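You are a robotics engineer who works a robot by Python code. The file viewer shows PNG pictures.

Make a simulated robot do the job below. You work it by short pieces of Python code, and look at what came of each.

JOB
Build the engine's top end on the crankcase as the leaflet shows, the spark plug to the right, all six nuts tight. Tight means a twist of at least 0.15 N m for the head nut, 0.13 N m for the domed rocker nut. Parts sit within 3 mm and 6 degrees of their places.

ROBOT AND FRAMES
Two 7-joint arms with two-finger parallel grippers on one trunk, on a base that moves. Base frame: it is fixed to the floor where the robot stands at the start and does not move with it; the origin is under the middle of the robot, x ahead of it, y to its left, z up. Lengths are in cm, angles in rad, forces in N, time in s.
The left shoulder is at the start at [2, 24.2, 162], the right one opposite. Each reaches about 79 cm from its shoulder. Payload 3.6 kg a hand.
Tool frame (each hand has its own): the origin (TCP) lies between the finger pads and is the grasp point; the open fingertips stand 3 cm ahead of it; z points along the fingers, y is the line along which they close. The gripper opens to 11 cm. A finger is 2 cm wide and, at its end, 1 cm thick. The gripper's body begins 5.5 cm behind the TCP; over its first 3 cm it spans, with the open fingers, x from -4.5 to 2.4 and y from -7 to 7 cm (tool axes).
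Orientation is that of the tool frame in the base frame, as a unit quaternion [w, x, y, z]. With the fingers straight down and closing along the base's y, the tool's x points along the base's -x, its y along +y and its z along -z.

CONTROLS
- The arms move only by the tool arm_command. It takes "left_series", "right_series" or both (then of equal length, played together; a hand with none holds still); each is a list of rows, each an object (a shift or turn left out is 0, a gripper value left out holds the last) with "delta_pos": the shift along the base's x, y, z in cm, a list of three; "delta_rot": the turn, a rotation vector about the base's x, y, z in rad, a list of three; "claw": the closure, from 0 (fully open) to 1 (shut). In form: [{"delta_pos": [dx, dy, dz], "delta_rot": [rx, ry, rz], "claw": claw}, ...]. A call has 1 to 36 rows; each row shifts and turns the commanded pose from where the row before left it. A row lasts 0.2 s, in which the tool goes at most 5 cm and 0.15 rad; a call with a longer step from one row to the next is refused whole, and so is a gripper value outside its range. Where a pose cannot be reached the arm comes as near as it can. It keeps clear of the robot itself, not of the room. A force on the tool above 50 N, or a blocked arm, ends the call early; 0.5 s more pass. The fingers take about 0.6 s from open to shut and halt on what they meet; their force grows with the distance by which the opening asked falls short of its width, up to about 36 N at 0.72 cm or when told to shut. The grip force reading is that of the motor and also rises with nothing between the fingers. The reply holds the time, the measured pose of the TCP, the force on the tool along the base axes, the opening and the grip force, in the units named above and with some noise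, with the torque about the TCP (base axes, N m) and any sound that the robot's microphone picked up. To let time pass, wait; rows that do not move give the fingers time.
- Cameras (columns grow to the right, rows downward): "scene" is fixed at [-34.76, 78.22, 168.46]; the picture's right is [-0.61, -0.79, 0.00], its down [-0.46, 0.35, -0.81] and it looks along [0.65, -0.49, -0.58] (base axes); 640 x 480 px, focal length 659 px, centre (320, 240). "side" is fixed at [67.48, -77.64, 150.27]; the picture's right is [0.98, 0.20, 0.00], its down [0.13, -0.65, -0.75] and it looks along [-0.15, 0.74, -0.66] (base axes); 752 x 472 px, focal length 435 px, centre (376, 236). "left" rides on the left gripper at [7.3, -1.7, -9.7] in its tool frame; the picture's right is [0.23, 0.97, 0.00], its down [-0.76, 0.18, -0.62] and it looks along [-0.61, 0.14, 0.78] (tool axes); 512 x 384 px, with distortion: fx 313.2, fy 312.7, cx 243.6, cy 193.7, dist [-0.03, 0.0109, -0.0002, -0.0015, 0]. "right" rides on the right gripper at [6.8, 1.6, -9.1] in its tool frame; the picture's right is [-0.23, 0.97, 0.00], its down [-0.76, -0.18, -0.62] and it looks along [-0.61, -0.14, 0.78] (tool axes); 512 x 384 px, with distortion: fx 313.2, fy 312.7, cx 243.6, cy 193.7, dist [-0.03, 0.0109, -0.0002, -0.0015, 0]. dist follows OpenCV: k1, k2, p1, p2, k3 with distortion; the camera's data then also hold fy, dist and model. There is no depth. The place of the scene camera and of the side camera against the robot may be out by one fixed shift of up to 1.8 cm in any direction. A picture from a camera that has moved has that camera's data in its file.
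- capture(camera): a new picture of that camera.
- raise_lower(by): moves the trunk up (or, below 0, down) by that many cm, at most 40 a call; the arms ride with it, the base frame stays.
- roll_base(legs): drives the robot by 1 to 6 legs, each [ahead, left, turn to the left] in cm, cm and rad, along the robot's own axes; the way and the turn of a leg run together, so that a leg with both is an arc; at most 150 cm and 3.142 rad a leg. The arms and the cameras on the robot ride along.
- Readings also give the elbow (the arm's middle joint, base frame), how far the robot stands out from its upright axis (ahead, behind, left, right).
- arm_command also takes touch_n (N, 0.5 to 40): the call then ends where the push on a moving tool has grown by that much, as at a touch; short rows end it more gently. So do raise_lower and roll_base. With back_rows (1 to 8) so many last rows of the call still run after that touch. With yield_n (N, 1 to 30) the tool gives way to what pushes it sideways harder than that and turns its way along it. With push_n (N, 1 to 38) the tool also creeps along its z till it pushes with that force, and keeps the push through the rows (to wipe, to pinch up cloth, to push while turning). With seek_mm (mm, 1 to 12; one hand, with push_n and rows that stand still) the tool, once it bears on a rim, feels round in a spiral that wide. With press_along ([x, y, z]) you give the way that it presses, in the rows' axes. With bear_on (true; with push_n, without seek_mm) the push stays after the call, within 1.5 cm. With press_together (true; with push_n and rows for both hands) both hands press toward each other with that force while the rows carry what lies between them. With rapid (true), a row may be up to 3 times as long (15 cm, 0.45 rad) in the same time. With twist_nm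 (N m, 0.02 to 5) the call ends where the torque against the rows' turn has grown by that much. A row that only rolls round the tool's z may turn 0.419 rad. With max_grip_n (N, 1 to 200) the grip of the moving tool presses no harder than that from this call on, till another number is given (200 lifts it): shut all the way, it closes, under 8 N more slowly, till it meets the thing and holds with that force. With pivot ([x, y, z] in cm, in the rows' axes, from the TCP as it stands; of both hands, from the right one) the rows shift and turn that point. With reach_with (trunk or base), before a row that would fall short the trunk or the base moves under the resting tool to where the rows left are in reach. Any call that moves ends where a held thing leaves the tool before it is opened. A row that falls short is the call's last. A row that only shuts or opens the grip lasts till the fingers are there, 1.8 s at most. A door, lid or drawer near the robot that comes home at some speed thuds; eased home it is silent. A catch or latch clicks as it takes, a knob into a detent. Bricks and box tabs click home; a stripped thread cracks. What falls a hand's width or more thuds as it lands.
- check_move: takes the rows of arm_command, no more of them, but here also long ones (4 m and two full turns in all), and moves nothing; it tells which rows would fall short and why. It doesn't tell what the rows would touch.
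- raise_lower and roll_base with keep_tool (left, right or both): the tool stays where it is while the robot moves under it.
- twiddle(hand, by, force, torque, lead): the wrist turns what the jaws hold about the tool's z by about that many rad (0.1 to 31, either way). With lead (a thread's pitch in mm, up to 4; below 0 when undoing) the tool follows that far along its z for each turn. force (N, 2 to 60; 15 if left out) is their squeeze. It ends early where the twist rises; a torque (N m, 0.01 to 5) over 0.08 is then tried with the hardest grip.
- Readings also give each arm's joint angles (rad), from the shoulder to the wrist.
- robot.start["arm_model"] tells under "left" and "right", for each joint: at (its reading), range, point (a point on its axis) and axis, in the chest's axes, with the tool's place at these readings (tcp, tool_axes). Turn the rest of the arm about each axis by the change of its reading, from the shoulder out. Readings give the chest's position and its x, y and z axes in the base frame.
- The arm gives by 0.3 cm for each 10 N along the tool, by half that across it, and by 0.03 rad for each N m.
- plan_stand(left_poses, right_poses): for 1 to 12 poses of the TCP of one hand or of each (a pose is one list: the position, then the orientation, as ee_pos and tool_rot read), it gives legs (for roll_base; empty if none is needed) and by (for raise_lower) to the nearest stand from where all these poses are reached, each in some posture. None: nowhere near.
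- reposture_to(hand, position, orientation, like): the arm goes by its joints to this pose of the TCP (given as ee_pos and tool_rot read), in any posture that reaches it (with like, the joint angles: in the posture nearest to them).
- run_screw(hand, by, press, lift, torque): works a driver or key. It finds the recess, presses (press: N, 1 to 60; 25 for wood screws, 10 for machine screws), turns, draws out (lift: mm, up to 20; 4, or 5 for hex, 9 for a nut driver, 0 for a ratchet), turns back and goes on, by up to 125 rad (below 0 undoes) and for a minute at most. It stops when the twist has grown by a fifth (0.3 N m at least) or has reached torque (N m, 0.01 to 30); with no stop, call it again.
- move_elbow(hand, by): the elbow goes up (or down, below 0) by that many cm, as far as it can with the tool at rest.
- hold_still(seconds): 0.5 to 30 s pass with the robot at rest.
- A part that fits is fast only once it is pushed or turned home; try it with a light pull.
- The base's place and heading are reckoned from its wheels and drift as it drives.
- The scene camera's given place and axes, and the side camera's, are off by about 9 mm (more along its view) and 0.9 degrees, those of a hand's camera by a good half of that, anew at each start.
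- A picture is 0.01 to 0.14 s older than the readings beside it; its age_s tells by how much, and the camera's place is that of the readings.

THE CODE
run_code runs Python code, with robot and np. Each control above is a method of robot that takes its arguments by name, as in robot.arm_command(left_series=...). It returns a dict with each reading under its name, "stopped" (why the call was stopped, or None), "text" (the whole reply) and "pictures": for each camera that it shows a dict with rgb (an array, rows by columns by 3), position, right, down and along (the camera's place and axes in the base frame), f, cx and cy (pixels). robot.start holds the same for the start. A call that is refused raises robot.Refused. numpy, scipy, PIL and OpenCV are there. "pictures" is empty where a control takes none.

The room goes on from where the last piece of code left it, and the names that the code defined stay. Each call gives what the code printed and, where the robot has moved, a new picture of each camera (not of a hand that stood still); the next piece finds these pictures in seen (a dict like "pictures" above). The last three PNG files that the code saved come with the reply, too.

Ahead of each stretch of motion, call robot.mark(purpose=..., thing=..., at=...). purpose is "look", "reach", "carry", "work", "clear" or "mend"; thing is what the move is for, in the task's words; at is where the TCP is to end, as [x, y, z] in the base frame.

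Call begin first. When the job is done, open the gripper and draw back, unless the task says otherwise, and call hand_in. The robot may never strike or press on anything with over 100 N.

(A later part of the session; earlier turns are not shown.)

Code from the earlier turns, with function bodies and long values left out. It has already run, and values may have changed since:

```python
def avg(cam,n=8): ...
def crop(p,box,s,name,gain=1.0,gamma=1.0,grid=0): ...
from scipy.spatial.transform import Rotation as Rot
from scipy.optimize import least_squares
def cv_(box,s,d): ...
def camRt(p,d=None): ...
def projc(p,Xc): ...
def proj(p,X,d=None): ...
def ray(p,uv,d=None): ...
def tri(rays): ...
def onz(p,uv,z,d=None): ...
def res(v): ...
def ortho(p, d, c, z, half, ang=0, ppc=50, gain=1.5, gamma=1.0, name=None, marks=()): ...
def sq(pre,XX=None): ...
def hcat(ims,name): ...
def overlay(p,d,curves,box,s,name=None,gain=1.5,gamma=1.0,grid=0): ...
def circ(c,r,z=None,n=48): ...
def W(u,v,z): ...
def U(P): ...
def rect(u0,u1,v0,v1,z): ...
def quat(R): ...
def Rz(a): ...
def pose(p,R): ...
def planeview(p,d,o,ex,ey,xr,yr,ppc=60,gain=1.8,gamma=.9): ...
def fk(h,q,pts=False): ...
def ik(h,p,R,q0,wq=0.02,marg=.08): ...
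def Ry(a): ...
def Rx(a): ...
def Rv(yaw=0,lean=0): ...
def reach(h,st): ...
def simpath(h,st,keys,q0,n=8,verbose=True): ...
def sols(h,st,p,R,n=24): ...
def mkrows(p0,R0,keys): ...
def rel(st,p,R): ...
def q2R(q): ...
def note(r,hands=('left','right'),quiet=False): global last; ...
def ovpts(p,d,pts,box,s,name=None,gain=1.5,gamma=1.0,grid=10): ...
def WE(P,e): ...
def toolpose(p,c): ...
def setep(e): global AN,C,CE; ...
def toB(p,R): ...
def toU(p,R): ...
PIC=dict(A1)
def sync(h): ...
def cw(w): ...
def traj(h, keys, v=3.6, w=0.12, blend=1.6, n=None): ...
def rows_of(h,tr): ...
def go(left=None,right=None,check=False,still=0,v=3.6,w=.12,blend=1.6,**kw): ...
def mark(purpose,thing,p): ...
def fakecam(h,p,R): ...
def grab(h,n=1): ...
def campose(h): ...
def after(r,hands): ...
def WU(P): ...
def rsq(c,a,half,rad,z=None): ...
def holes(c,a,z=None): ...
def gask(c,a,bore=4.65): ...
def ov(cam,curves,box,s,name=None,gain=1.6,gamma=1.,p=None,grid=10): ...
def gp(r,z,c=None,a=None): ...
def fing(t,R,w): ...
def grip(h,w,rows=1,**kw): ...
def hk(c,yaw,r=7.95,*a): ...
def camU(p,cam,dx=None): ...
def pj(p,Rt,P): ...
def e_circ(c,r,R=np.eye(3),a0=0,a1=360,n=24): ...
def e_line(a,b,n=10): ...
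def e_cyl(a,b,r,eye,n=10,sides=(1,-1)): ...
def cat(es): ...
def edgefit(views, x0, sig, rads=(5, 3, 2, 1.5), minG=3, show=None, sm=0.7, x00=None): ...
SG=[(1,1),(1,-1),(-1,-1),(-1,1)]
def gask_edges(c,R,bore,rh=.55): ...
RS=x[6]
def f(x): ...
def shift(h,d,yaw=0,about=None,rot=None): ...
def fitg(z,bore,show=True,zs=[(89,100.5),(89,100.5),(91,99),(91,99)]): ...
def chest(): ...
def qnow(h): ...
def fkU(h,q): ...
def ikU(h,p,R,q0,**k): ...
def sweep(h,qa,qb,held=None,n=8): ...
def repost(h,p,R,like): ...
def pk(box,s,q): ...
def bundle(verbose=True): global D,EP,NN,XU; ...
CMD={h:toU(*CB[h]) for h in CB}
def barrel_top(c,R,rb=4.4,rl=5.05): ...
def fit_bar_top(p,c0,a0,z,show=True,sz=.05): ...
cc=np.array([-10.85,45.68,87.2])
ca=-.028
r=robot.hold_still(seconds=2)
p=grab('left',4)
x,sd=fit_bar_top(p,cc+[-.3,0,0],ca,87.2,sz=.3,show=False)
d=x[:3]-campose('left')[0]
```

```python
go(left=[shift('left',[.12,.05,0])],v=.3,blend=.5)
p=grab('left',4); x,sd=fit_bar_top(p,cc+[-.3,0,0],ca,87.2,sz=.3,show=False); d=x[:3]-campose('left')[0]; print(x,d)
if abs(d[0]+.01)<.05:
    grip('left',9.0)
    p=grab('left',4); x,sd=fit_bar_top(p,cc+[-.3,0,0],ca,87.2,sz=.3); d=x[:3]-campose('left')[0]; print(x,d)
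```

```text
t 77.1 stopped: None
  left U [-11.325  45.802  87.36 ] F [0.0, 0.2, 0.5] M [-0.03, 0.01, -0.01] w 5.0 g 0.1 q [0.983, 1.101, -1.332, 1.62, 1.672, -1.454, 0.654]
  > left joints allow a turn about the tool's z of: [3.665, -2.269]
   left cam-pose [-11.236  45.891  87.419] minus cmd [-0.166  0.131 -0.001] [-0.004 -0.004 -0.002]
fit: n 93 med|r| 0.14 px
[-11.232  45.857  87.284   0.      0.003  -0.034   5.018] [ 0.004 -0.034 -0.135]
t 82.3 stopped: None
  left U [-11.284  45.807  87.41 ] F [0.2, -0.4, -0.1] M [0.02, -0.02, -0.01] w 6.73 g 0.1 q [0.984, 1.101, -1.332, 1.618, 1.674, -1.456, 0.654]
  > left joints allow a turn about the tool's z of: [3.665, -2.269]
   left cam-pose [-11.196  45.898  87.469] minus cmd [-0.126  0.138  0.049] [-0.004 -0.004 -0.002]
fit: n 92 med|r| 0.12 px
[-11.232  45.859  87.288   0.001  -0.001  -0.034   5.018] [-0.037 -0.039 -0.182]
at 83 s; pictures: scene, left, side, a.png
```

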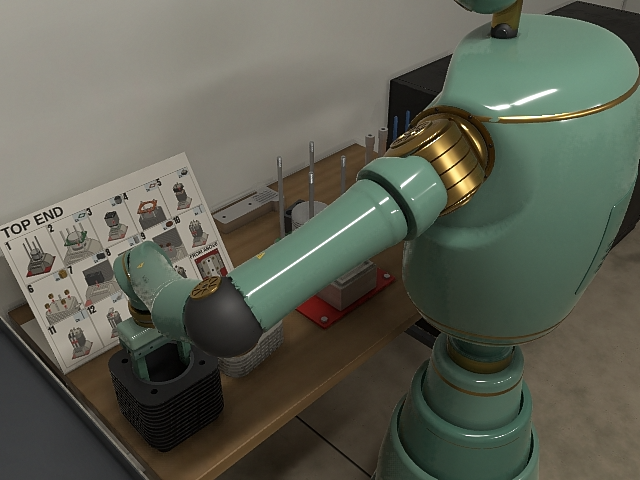

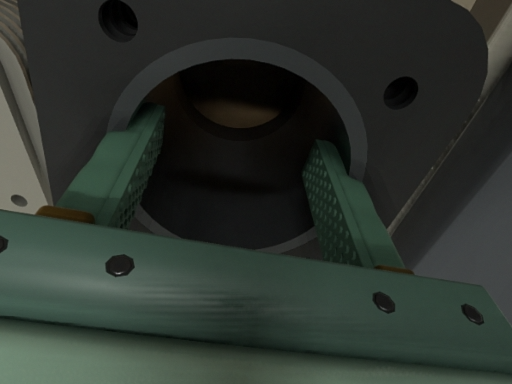

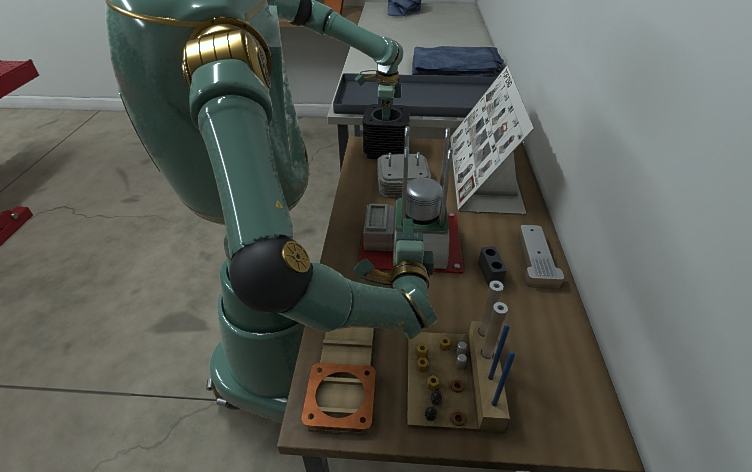

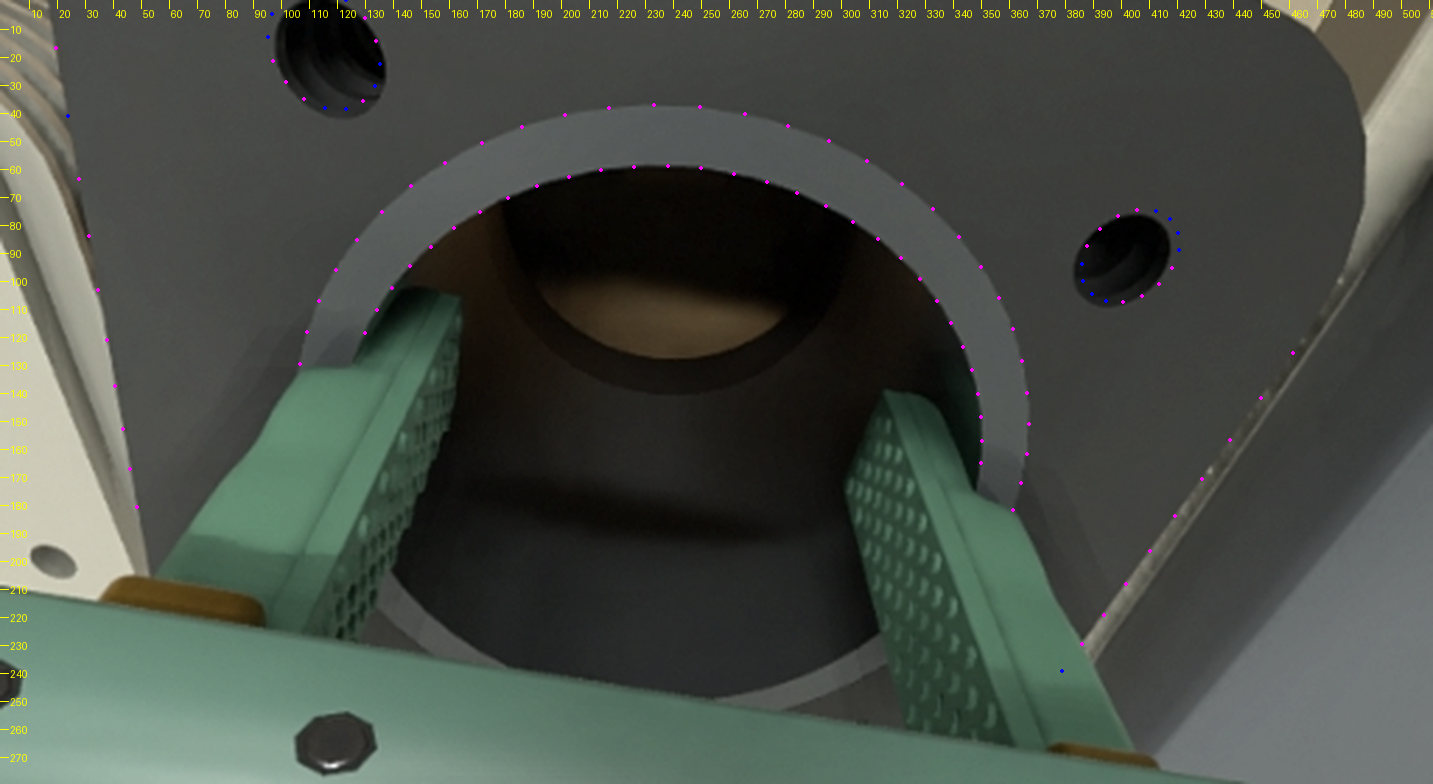

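```python
mark('carry','cylinder barrel',(0,0,96.4))
go(left=[shift('left',[0,0,2.0])],v=.6,still=4)
p=grab('left',4); x,sd=fit_bar_top(p,cc+[-.3,0,0],ca,campose('left')[0][2]-.3,sz=.3); d=x[:3]-campose('left')[0]; print(x,d)
```

```text
t 84.8 stopped: None
  left U [-10.997  45.84   88.57 ] F [0.2, -0.3, -31.2] M [0.03, 0.03, 0.02] w 6.73 g 0.1 q [1.002, 1.114, -1.326, 1.649, 1.691, -1.491, 0.682]
  > left joints allow a turn about the tool's z of: [3.665, -2.269]
   left cam-pose [-10.944  45.864  88.485] minus cmd [ 0.126  0.104 -0.935] [-0.003 -0.001 -0.003]
fit: n 90 med|r| 0.12 px
[-10.982  45.826  88.315   0.004  -0.002  -0.033   5.017] [-0.038 -0.038 -0.17 ]
at 85 s; pictures: scene, left, side, a.png
```

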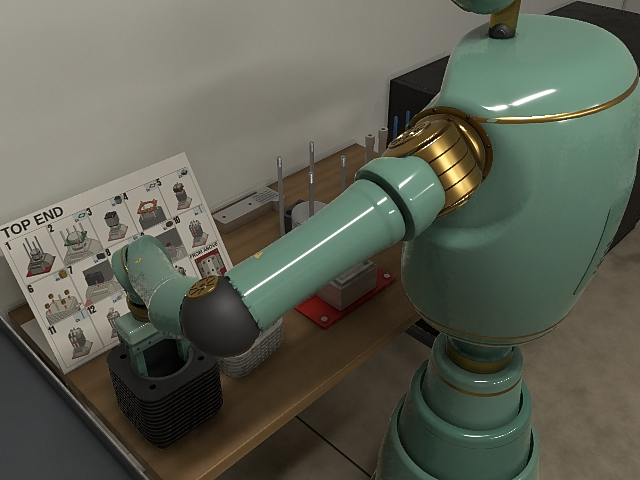

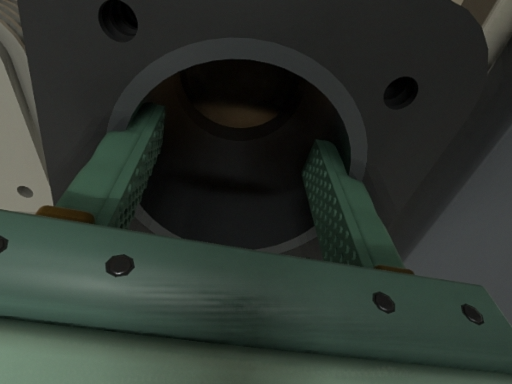

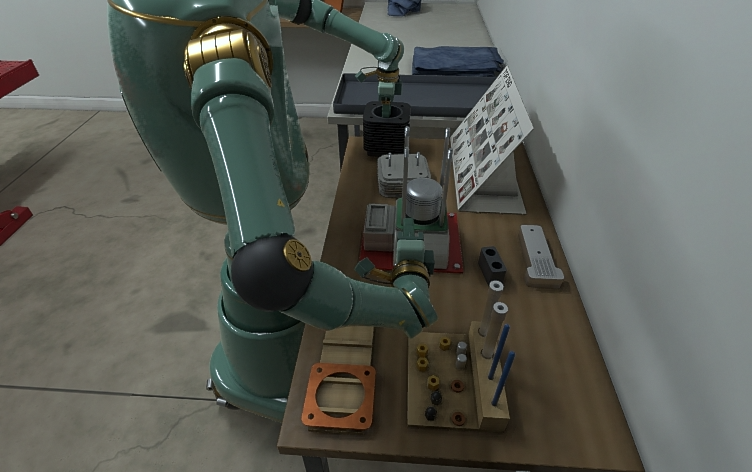

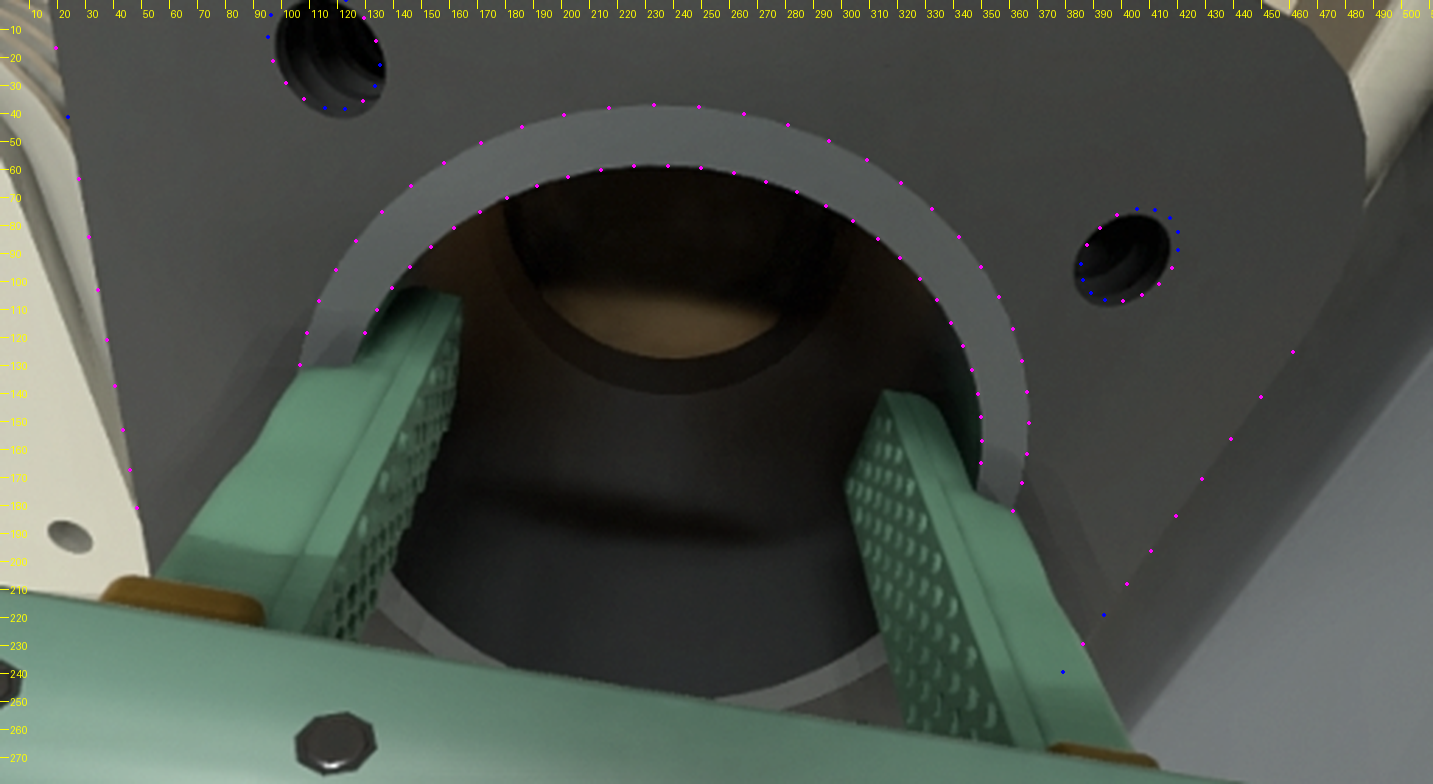

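```python
p0,R0=CMD['left']; R1=Rz(.033)@R0
keys=[(p0+[0,0,13],R0),((-4,28,117),R1),((-1.5,16,120.5),R1),((0,0,120.3),R1),((0,0,119.2),R1,None,1.0)]
r=go(left=keys+[((0,0,97),R1)],check=True,v=2.8,blend=2.6)
if 'every row' in r['text']:
    go(left=keys,v=2.6,blend=2.6,still=2)
    p=grab('left',4); x,sd=fit_bar_top(p,[0,0,0],0,campose('left')[0][2]-.2,sz=.3); d=x[:3]-campose('left')[0]; print(x,d)
    grab('right',5); grab('side',5); grab('scene',5)
    crop(PIC['right'],(280,0,512,220),6,'b.png',gain=1.8,gamma=.7,grid=10)
```

```text
35 rows: every row is in reach
t 93.6 stopped: None
  left U [  0.055   0.03  118.41 ] F [0.5, -0.8, -31.9] M [0.01, 0.01, 0.01] w 6.73 g 0.0 q [1.895, -0.03, -1.517, 1.4, 2.485, -2.032, 1.859]
  > left joints allow a turn about the tool's z of: [5.411, -1.571]
   left cam-pose [  0.058   0.002 118.187] minus cmd [ 0.058  0.002 -1.013] [-0.003  0.001 -0.003]
fit: n 92 med|r| 0.13 px
[  0.025  -0.028 117.99    0.      0.01    0.001   5.015] [-0.033 -0.037 -0.195]
at 97 s; pictures: scene, left, side, a.png, b.png
```

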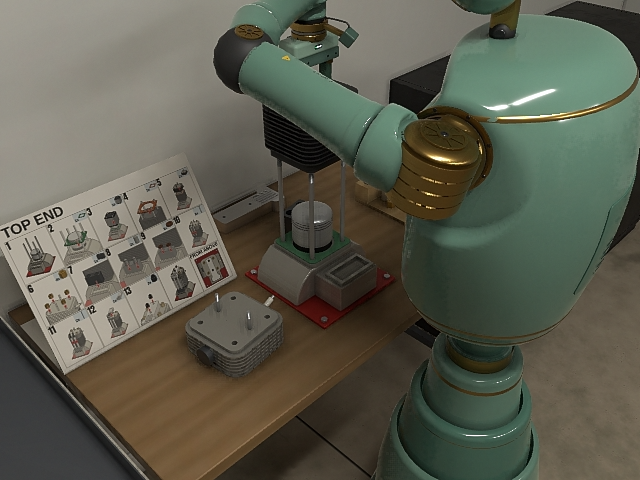

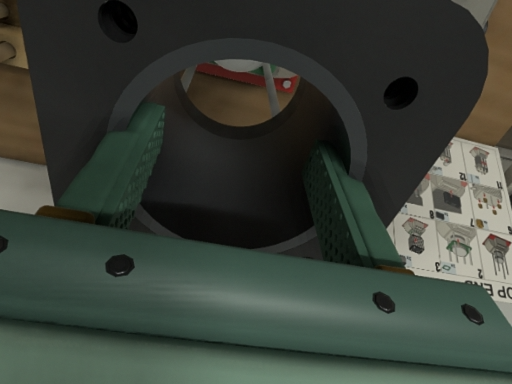

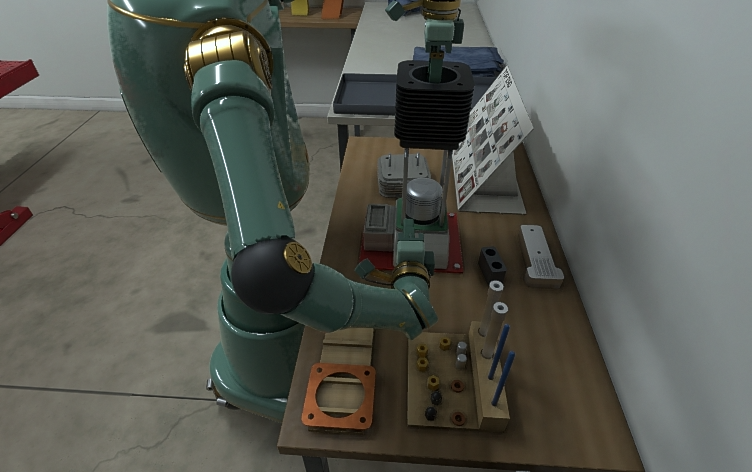

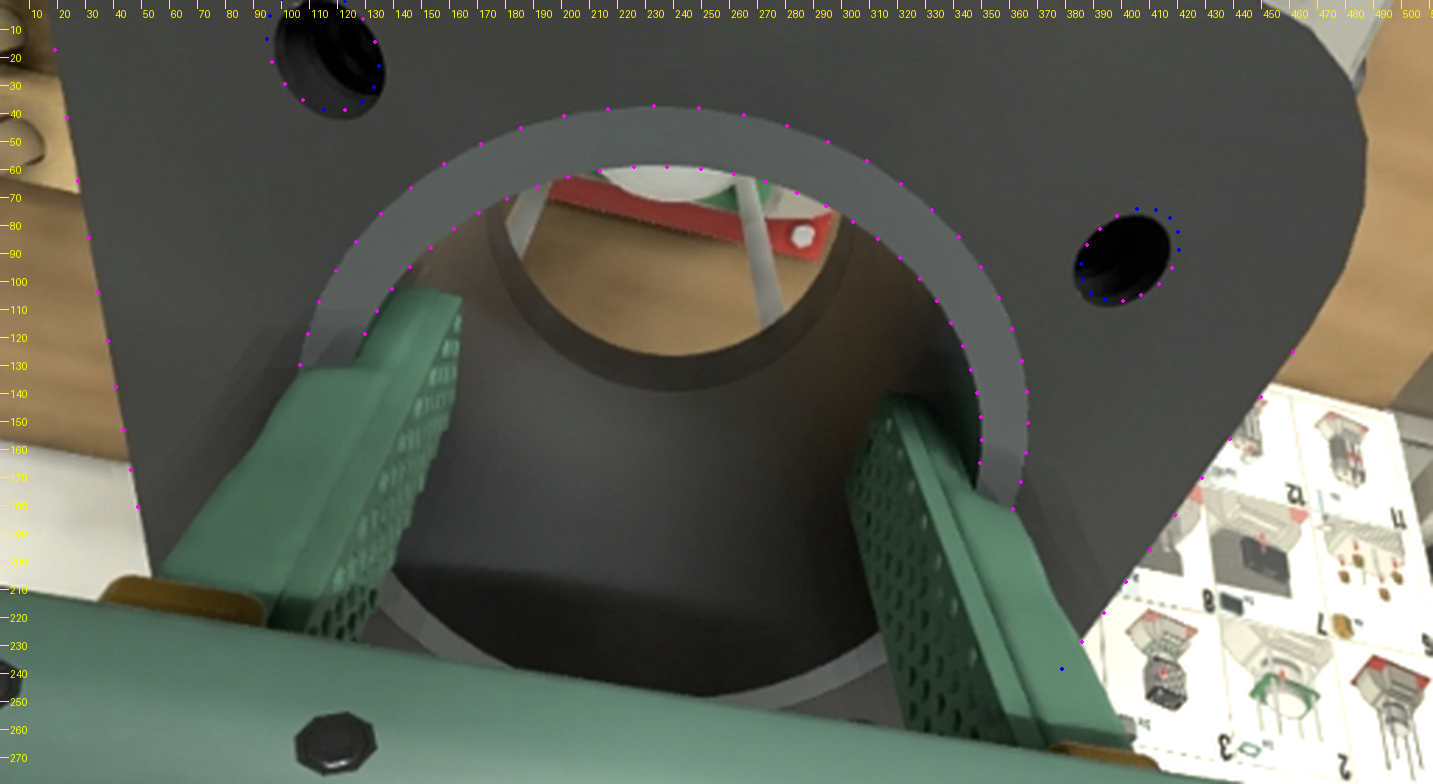

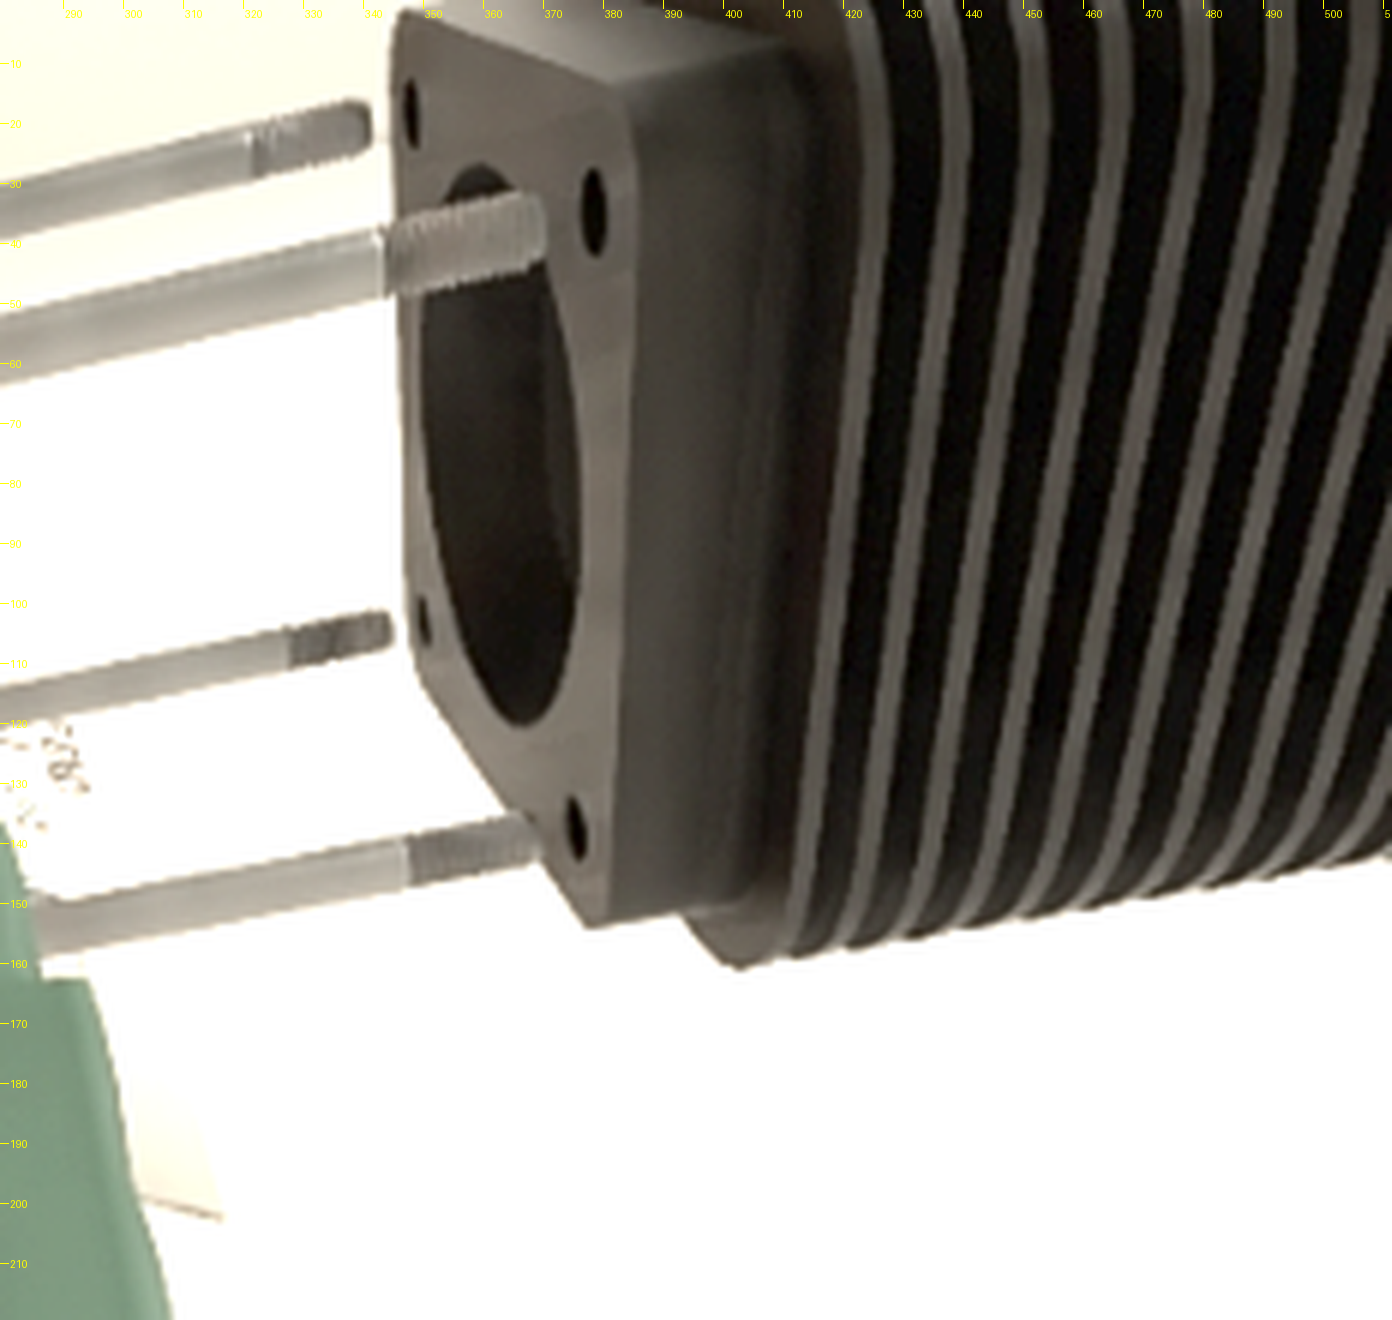

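```python
def studs_edges(Rt,zr,which=range(4),tips=()):
    es=[]
    for i in which:
        a,b=SG[i]; z0,z1=zr[i] if isinstance(zr,list) else zr
        es+=e_cyl([4.6*a,4.6*b,z0],[4.6*a,4.6*b,z1],RS,Rt[1],n=8)
    return es
def fit_barrel(zb,show=True):
    pr,pl=PIC['right'],PIC['left']
    def B(x): return x[12:15],Rot.from_rotvec(x[15:18]).as_matrix()
    def fr(x):
        Rt=camU(pr,'right',x[:6]); c,R=B(x)
        es=studs_edges(Rt,(95,101.5))
        es+=[e_circ(c+R@[4.6*a,4.6*b,0],x[18],R,n=20) for a,b in SG]+[e_circ(c,x[19],R,n=50)]
        es+=[e_line(c+R@[-4,x[20],0],c+R@[4,x[20],0]),e_line(c+R@[-4,-x[20],0],c+R@[4,-x[20],0])]
        es+=[e_circ([0,0,83.15],4.68,a0=-60,a1=-20,n=6),e_line([-4,-6.25,83.15],[4,-6.25,83.15],8)]
        return (Rt,)+cat(es)
    def fl(x):
        Rt=camU(pl,'left',x[6:12]); c,R=B(x); t=c+R@[0,0,13]
        es=[e_circ(t,4.4,R,110,250,n=30),e_circ(t,5.017,R,100,260,n=30),e_line(t+R@[-4,7.3,0],t+R@[2,7.3,0]),e_line(t+R@[-4,-7.3,0],t+R@[2,-7.3,0]),e_circ(c,x[19],R,-55,55,n=24)]
        es+=studs_edges(Rt,[(86,97),(86,91)],which=(0,1))
        return (Rt,)+cat(es)
    x0=[0]*12+[0,0,zb,0,0,0,.58,4.55,6.25]; sg=([.1]*3+[.004]*3)*2+[.5,.5,.5,.02,.02,.02,.05,.1,.1]
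    x,sd=edgefit([(pr,fr),(pl,fl)],x0,sg,rads=(5,3,2,1.5),minG=2,show=[((250,0,400,170),5),((160,30,320,160),4)] if show else None)
    print(x[:12],'\n',x[12:],'\n',sd[12:]); return x
x=fit_barrel(104.9)
```

```text
fit: n 316 med|r| 0.23 px
[-0.004  0.063 -0.85   0.027 -0.004 -0.001  0.02   0.146 -0.209 -0.004 -0.005  0.004] 
 [  0.004   0.041 104.811  -0.005   0.007   0.001   0.517   4.429   6.098] 
 [0.027 0.051 0.045 0.003 0.002 0.003 0.011 0.017 0.035]
at 97 s; pictures: a.png
```

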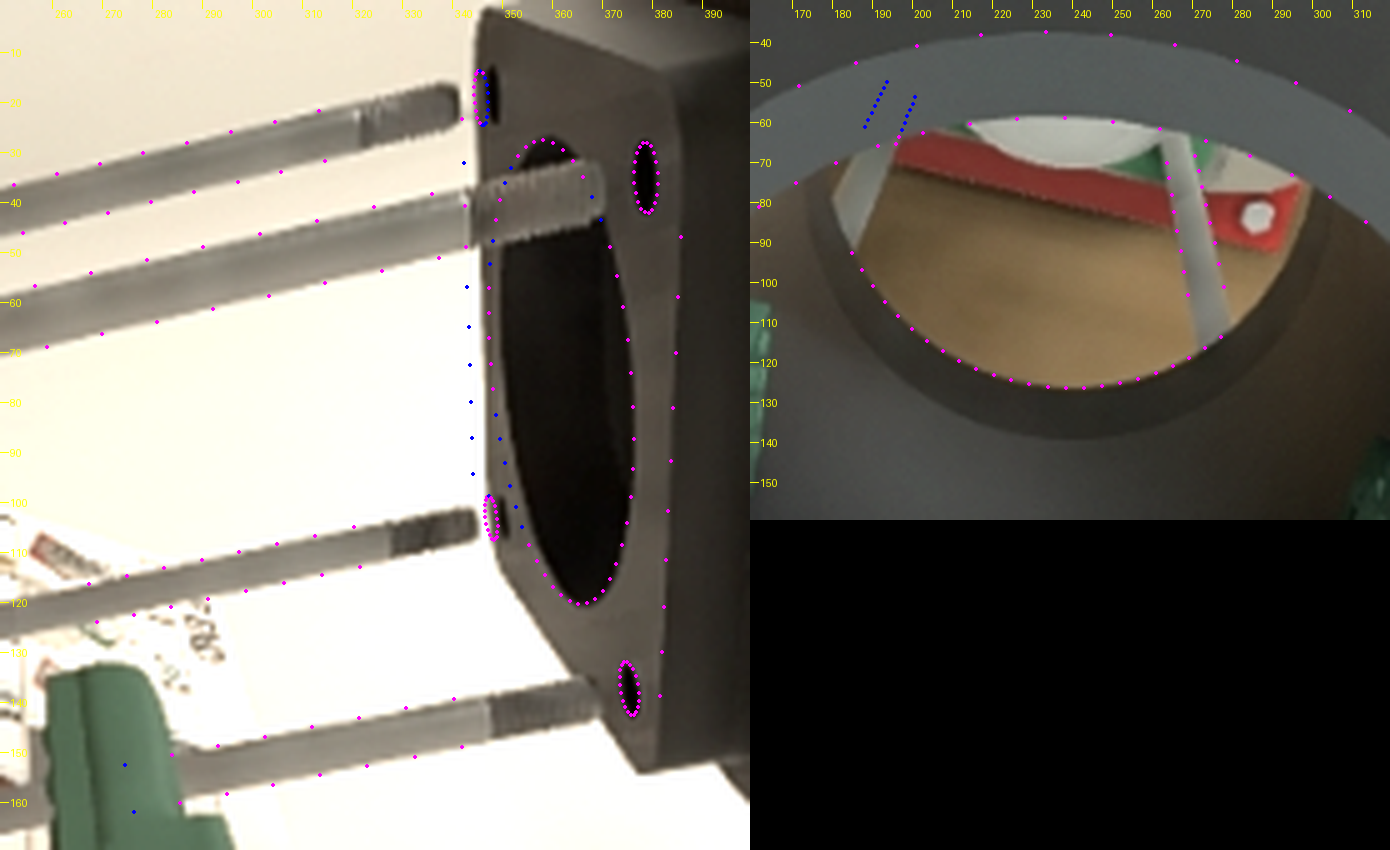

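```python
def fit_barrel(zb,x0=None,show=True,rads=(1.5,1.2,1)):
    pr,pl=PIC['right'],PIC['left']
    def B(x): return x[12:15],Rot.from_rotvec(x[15:18]).as_matrix()
    def fr(x):
        Rt=camU(pr,'right',x[:6]); c,R=B(x)
        es=studs_edges(Rt,[(94,101.5),(98,101.5),(86,101.5),(86,101.5)])
        es+=[e_circ([4.6*a,4.6*b,104.0],.4,a0=200,a1=290,n=4) for a,b in (SG[0],SG[2],SG[3])]
        es+=[e_circ(c+R@[4.6*a,4.6*b,0],x[18],R,n=20) for a,b in SG]+[e_circ(c,x[19],R,n=50)]
        es+=[e_line(c+R@[-4,x[20],0],c+R@[4,x[20],0]),e_line(c+R@[-4,-x[20],0],c+R@[4,-x[20],0])]
        return (Rt,)+cat(es)
    def fl(x):
        Rt=camU(pl,'left',x[6:12]); c,R=B(x); t=c+R@[0,0,13]
        es=[e_circ(t,4.4,R,110,250,n=30),e_circ(t,5.017,R,100,260,n=30),e_line(t+R@[-4,7.3,0],t+R@[2,7.3,0]),e_line(t+R@[-4,-7.3,0],t+R@[2,-7.3,0]),e_circ(c,x[19],R,-55,55,n=24)]
        es+=studs_edges(Rt,[(86,99),(92,95)],which=(0,1))
        return (Rt,)+cat(es)
    xp=[0]*12+[0,0,zb,0,0,0,.56,4.45,6.25]; sg=([.1]*3+[.003]*3)*2+[.5,.5,.5,.02,.02,.02,.05,.1,.1]
    x,sd=edgefit([(pr,fr),(pl,fl)],xp if x0 is None else x0,sg,rads=rads,minG=2,show=[((250,0,400,170),5),((160,30,320,160),4)] if show else None,x00=xp)
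    print(x[:12],'\n',x[12:],'\n',sd[12:]); return x
pr=PIC['right']
hp=np.array([pk((280,0),6,q) for q in [(424,621),(576,829),(594,212),(411,114)]]); tp=np.array([pk((280,0),6,q) for q in [(391,629),(543,836),(543,229),(369,124)]])
S4=np.array([[4.6*a,4.6*b,0] for a,b in SG])
def rr(x):
    Rt=camU(pr,'right',x[:6])
    return np.r_[(pj(pr,Rt,S4+[0,0,104])-tp).ravel()/.4,(pj(pr,Rt,x[6:9]+S4@Rot.from_rotvec(x[9:12]).as_matrix().T)-hp).ravel()/.3,x[:6]/([.1]*3+[.003]*3),x[9:12]/.008]
s=least_squares(rr,[0]*6+[0,0,105,0,0,0]); print(s.x,s.fun[:16])
x0=np.r_[s.x[:6],np.zeros(6),s.x[6:],.56,4.45,6.25]
x=fit_barrel(105,x0,rads=(2.5,1.5,1.2,1))
```

```text
[ -0.001   0.015  -0.165   0.001   0.002  -0.001  -0.02    0.04  104.644  -0.001   0.008  -0.   ] [ 1.255 -0.093 -1.951  1.118 -0.726 -1.001  1.282  0.248 -0.018  0.008  0.399 -0.004 -0.361  0.118  0.056 -0.154]
fit: n 336 med|r| 0.13 px
[-0.045 -0.03  -0.153  0.003  0.004 -0.001  0.115 -0.036 -0.288  0.001 -0.     0.   ] 
 [ -0.02   -0.03  104.702   0.001   0.012  -0.001   0.535   4.428   6.199] 
 [0.016 0.024 0.015 0.002 0.001 0.002 0.009 0.01  0.033]
at 97 s; pictures: a.png
```

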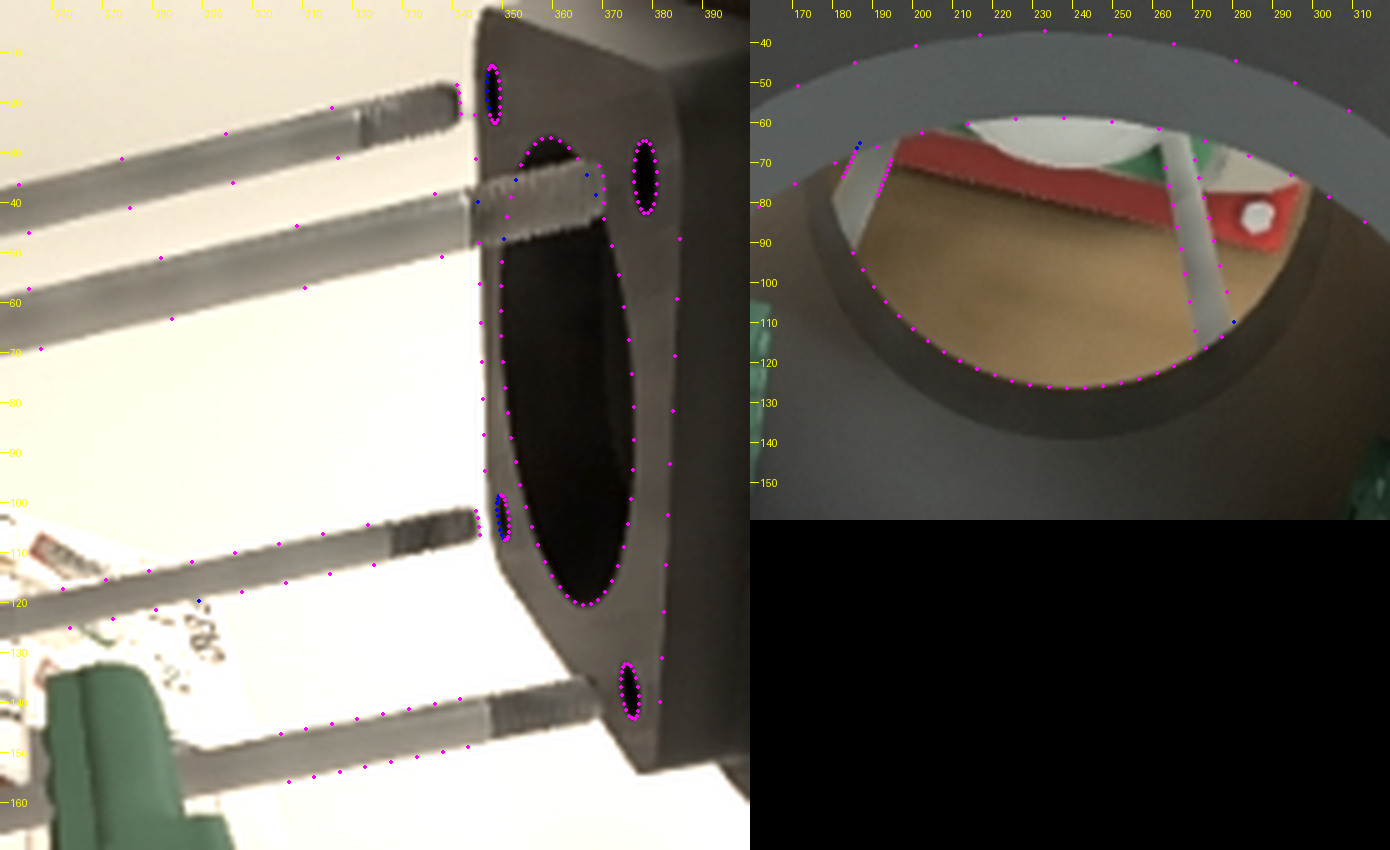

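```python
bot=CMD['left'][0]-[0,0,14.2]
k1=shift('left',[.02,.03,-.35],rot=[0,-.009,.001],about=bot)
go(left=[k1+(None,.25),(k1[0]-[0,0,1.6],k1[1],None,.25)],blend=1,touch_n=6)
grab('right',3); crop(PIC['right'],(280,0,512,220),4,'b.png',gain=1.8,gamma=.7,grid=10)
```

```text
t 101.0 stopped: None
  left U [ -0.3     0.086 116.38 ] F [-0.7, 1.3, -30.1] M [-0.07, -0.02, 0.03] w 6.73 g 0.1 q [1.827, -0.019, -1.51, 1.445, 2.403, -2.014, 1.876]
  > left joints allow a turn about the tool's z of: [5.411, -1.745]
   left cam-pose [ -0.005   0.127 116.356] minus cmd [ 0.102  0.097 -0.893] [-0.005 -0.002 -0.003]
at 101 s; pictures: scene, left, side, b.png
```

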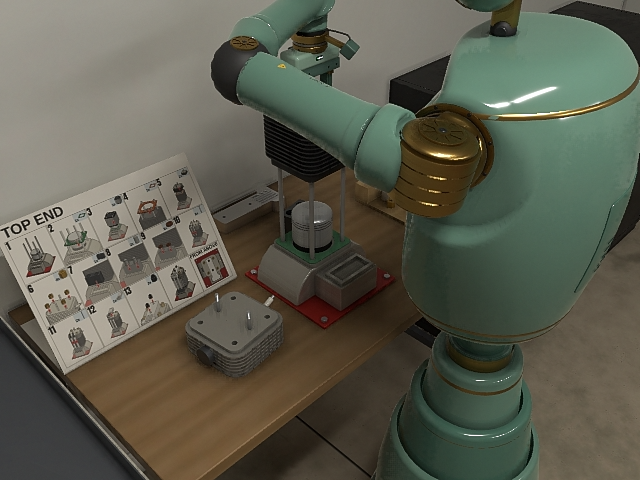

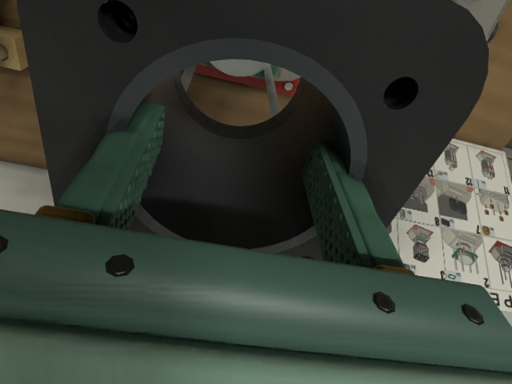

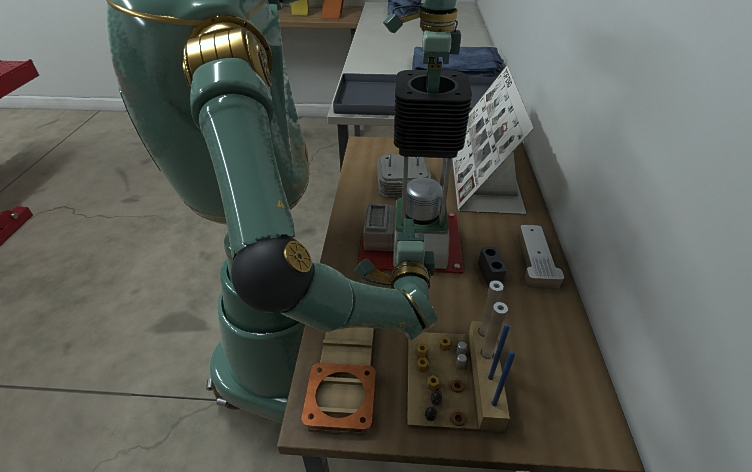

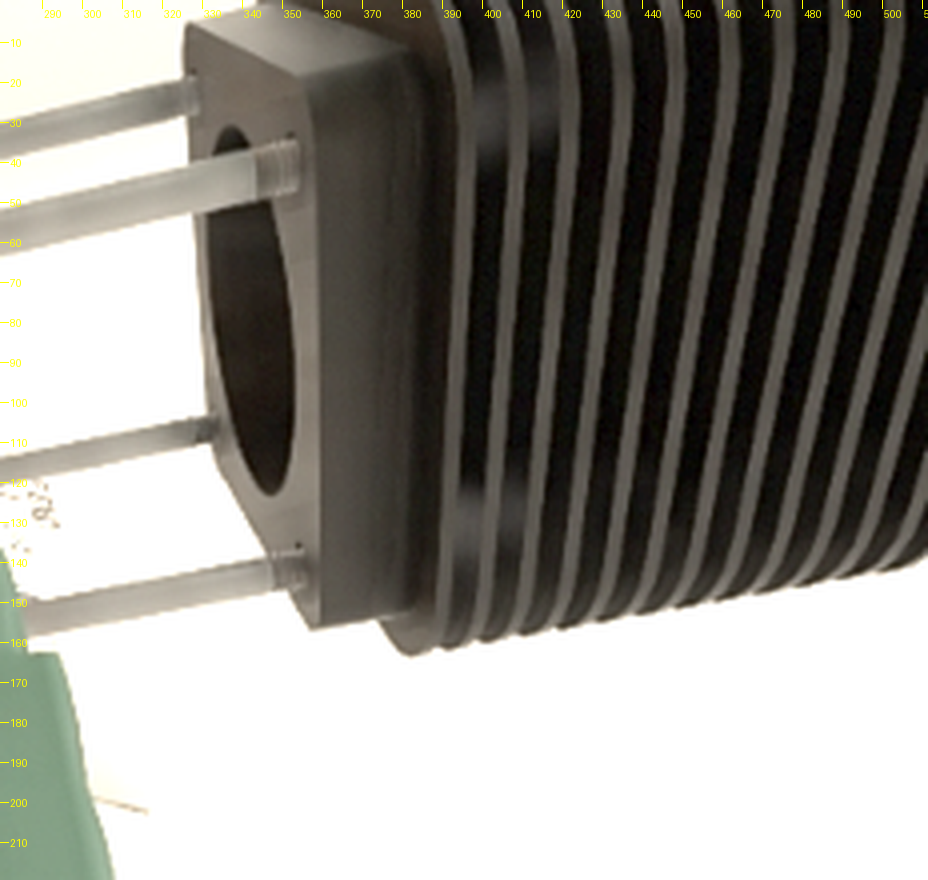

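```python
p0,R0=CMD['left']
go(left=[((p0[0]+.02,p0[1]-.05,97.6),R0,None,.8)],touch_n=12)
grab('right',3); crop(PIC['right'],(60,0,400,240),3.5,'b.png',gain=1.8,gamma=.7,grid=10)
```

```text
t 111.8 stopped: None
  left U [ 0.026  0.034 96.78 ] F [-1.0, -0.4, -29.6] M [0.05, -0.07, -0.01] w 6.73 g 0.0 q [1.426, -0.028, -1.655, 1.412, 1.89, -1.751, 1.731]
  > left joints allow a turn about the tool's z of: [4.887, -1.92]
   left cam-pose [-0.088  0.089 96.834] minus cmd [ 0.     0.109 -0.766] [-0.004 -0.004 -0.004]
at 112 s; pictures: scene, left, side, b.png
```

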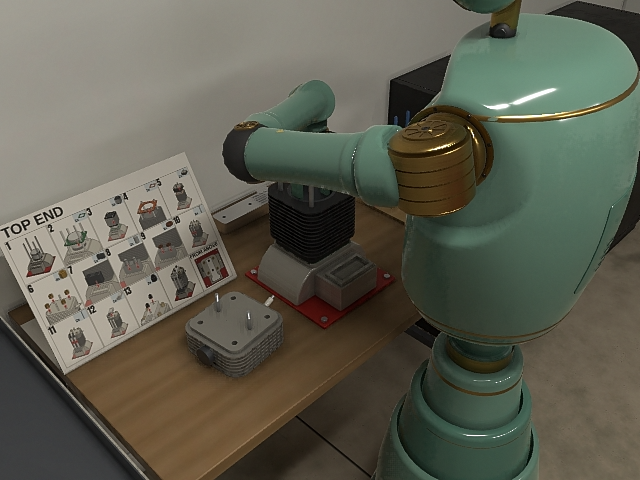

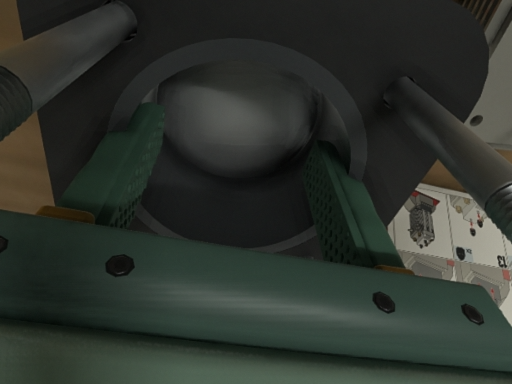

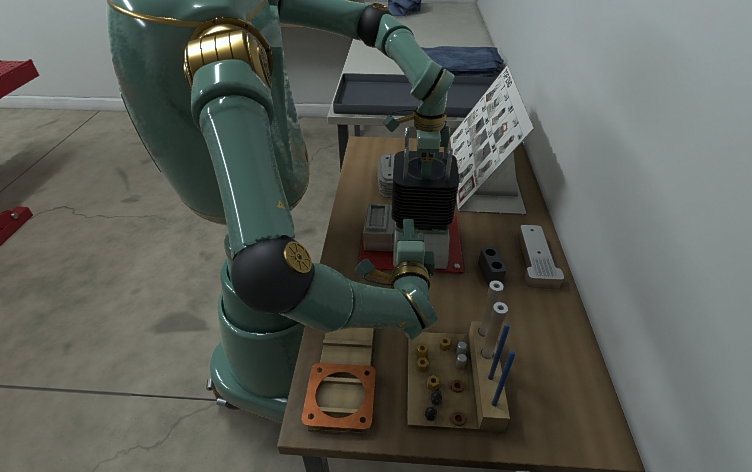

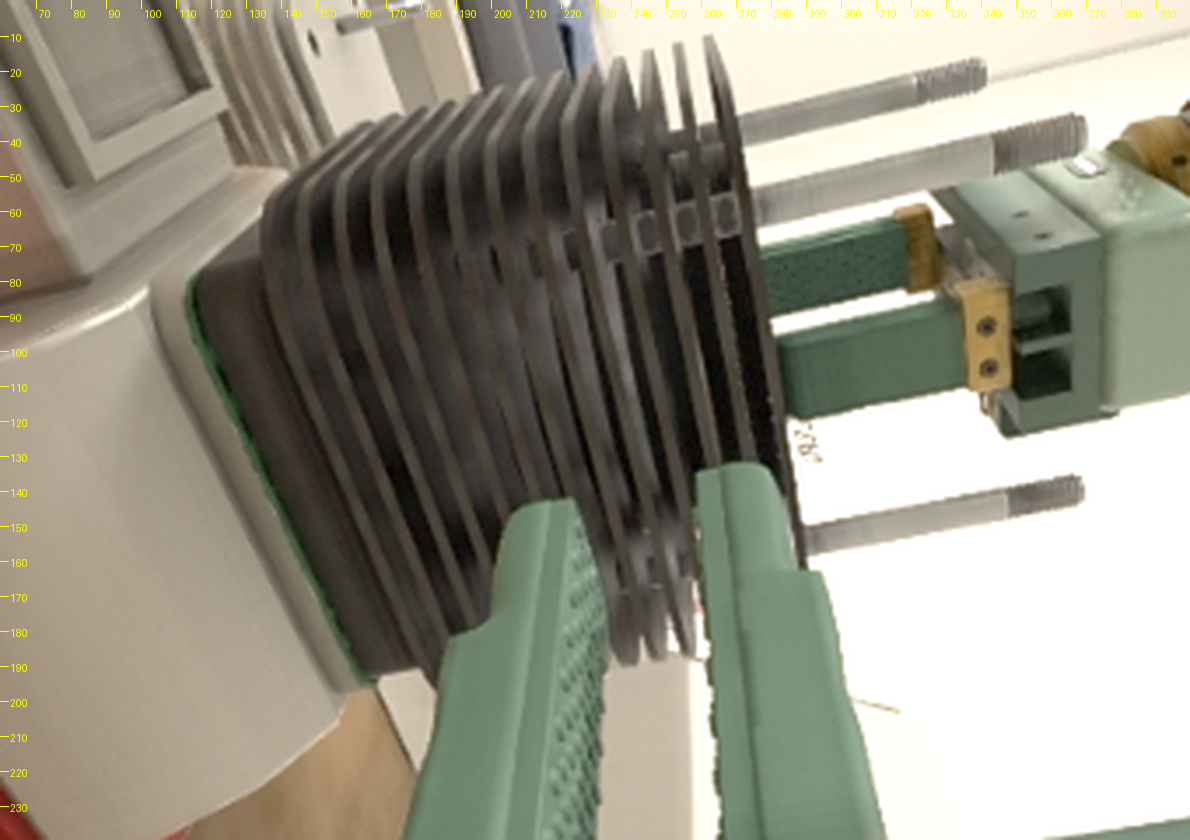

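```python
mark('work','cylinder barrel',(0,0,96.4))
go(left=[shift('left',[0,0,-1.35])],v=.4,blend=1,still=2)
grab('right',3); crop(PIC['right'],(80,50,220,210),6,'b.png',gain=1.8,gamma=.7,grid=10)
```

```text
t 113.8 stopped: None
  left U [-0.178  0.02  96.73 ] F [-3.0, 1.0, 8.0] M [0.08, -0.13, 0.06] w 6.74 g 0.0 q [1.422, -0.03, -1.656, 1.408, 1.88, -1.745, 1.73]
  > left joints allow a turn about the tool's z of: [4.712, -1.92]
   left cam-pose [-0.126 -0.055 96.765] minus cmd [-0.038 -0.035  0.515] [-0.004 -0.011 -0.003]
at 114 s; pictures: scene, side, b.png
```

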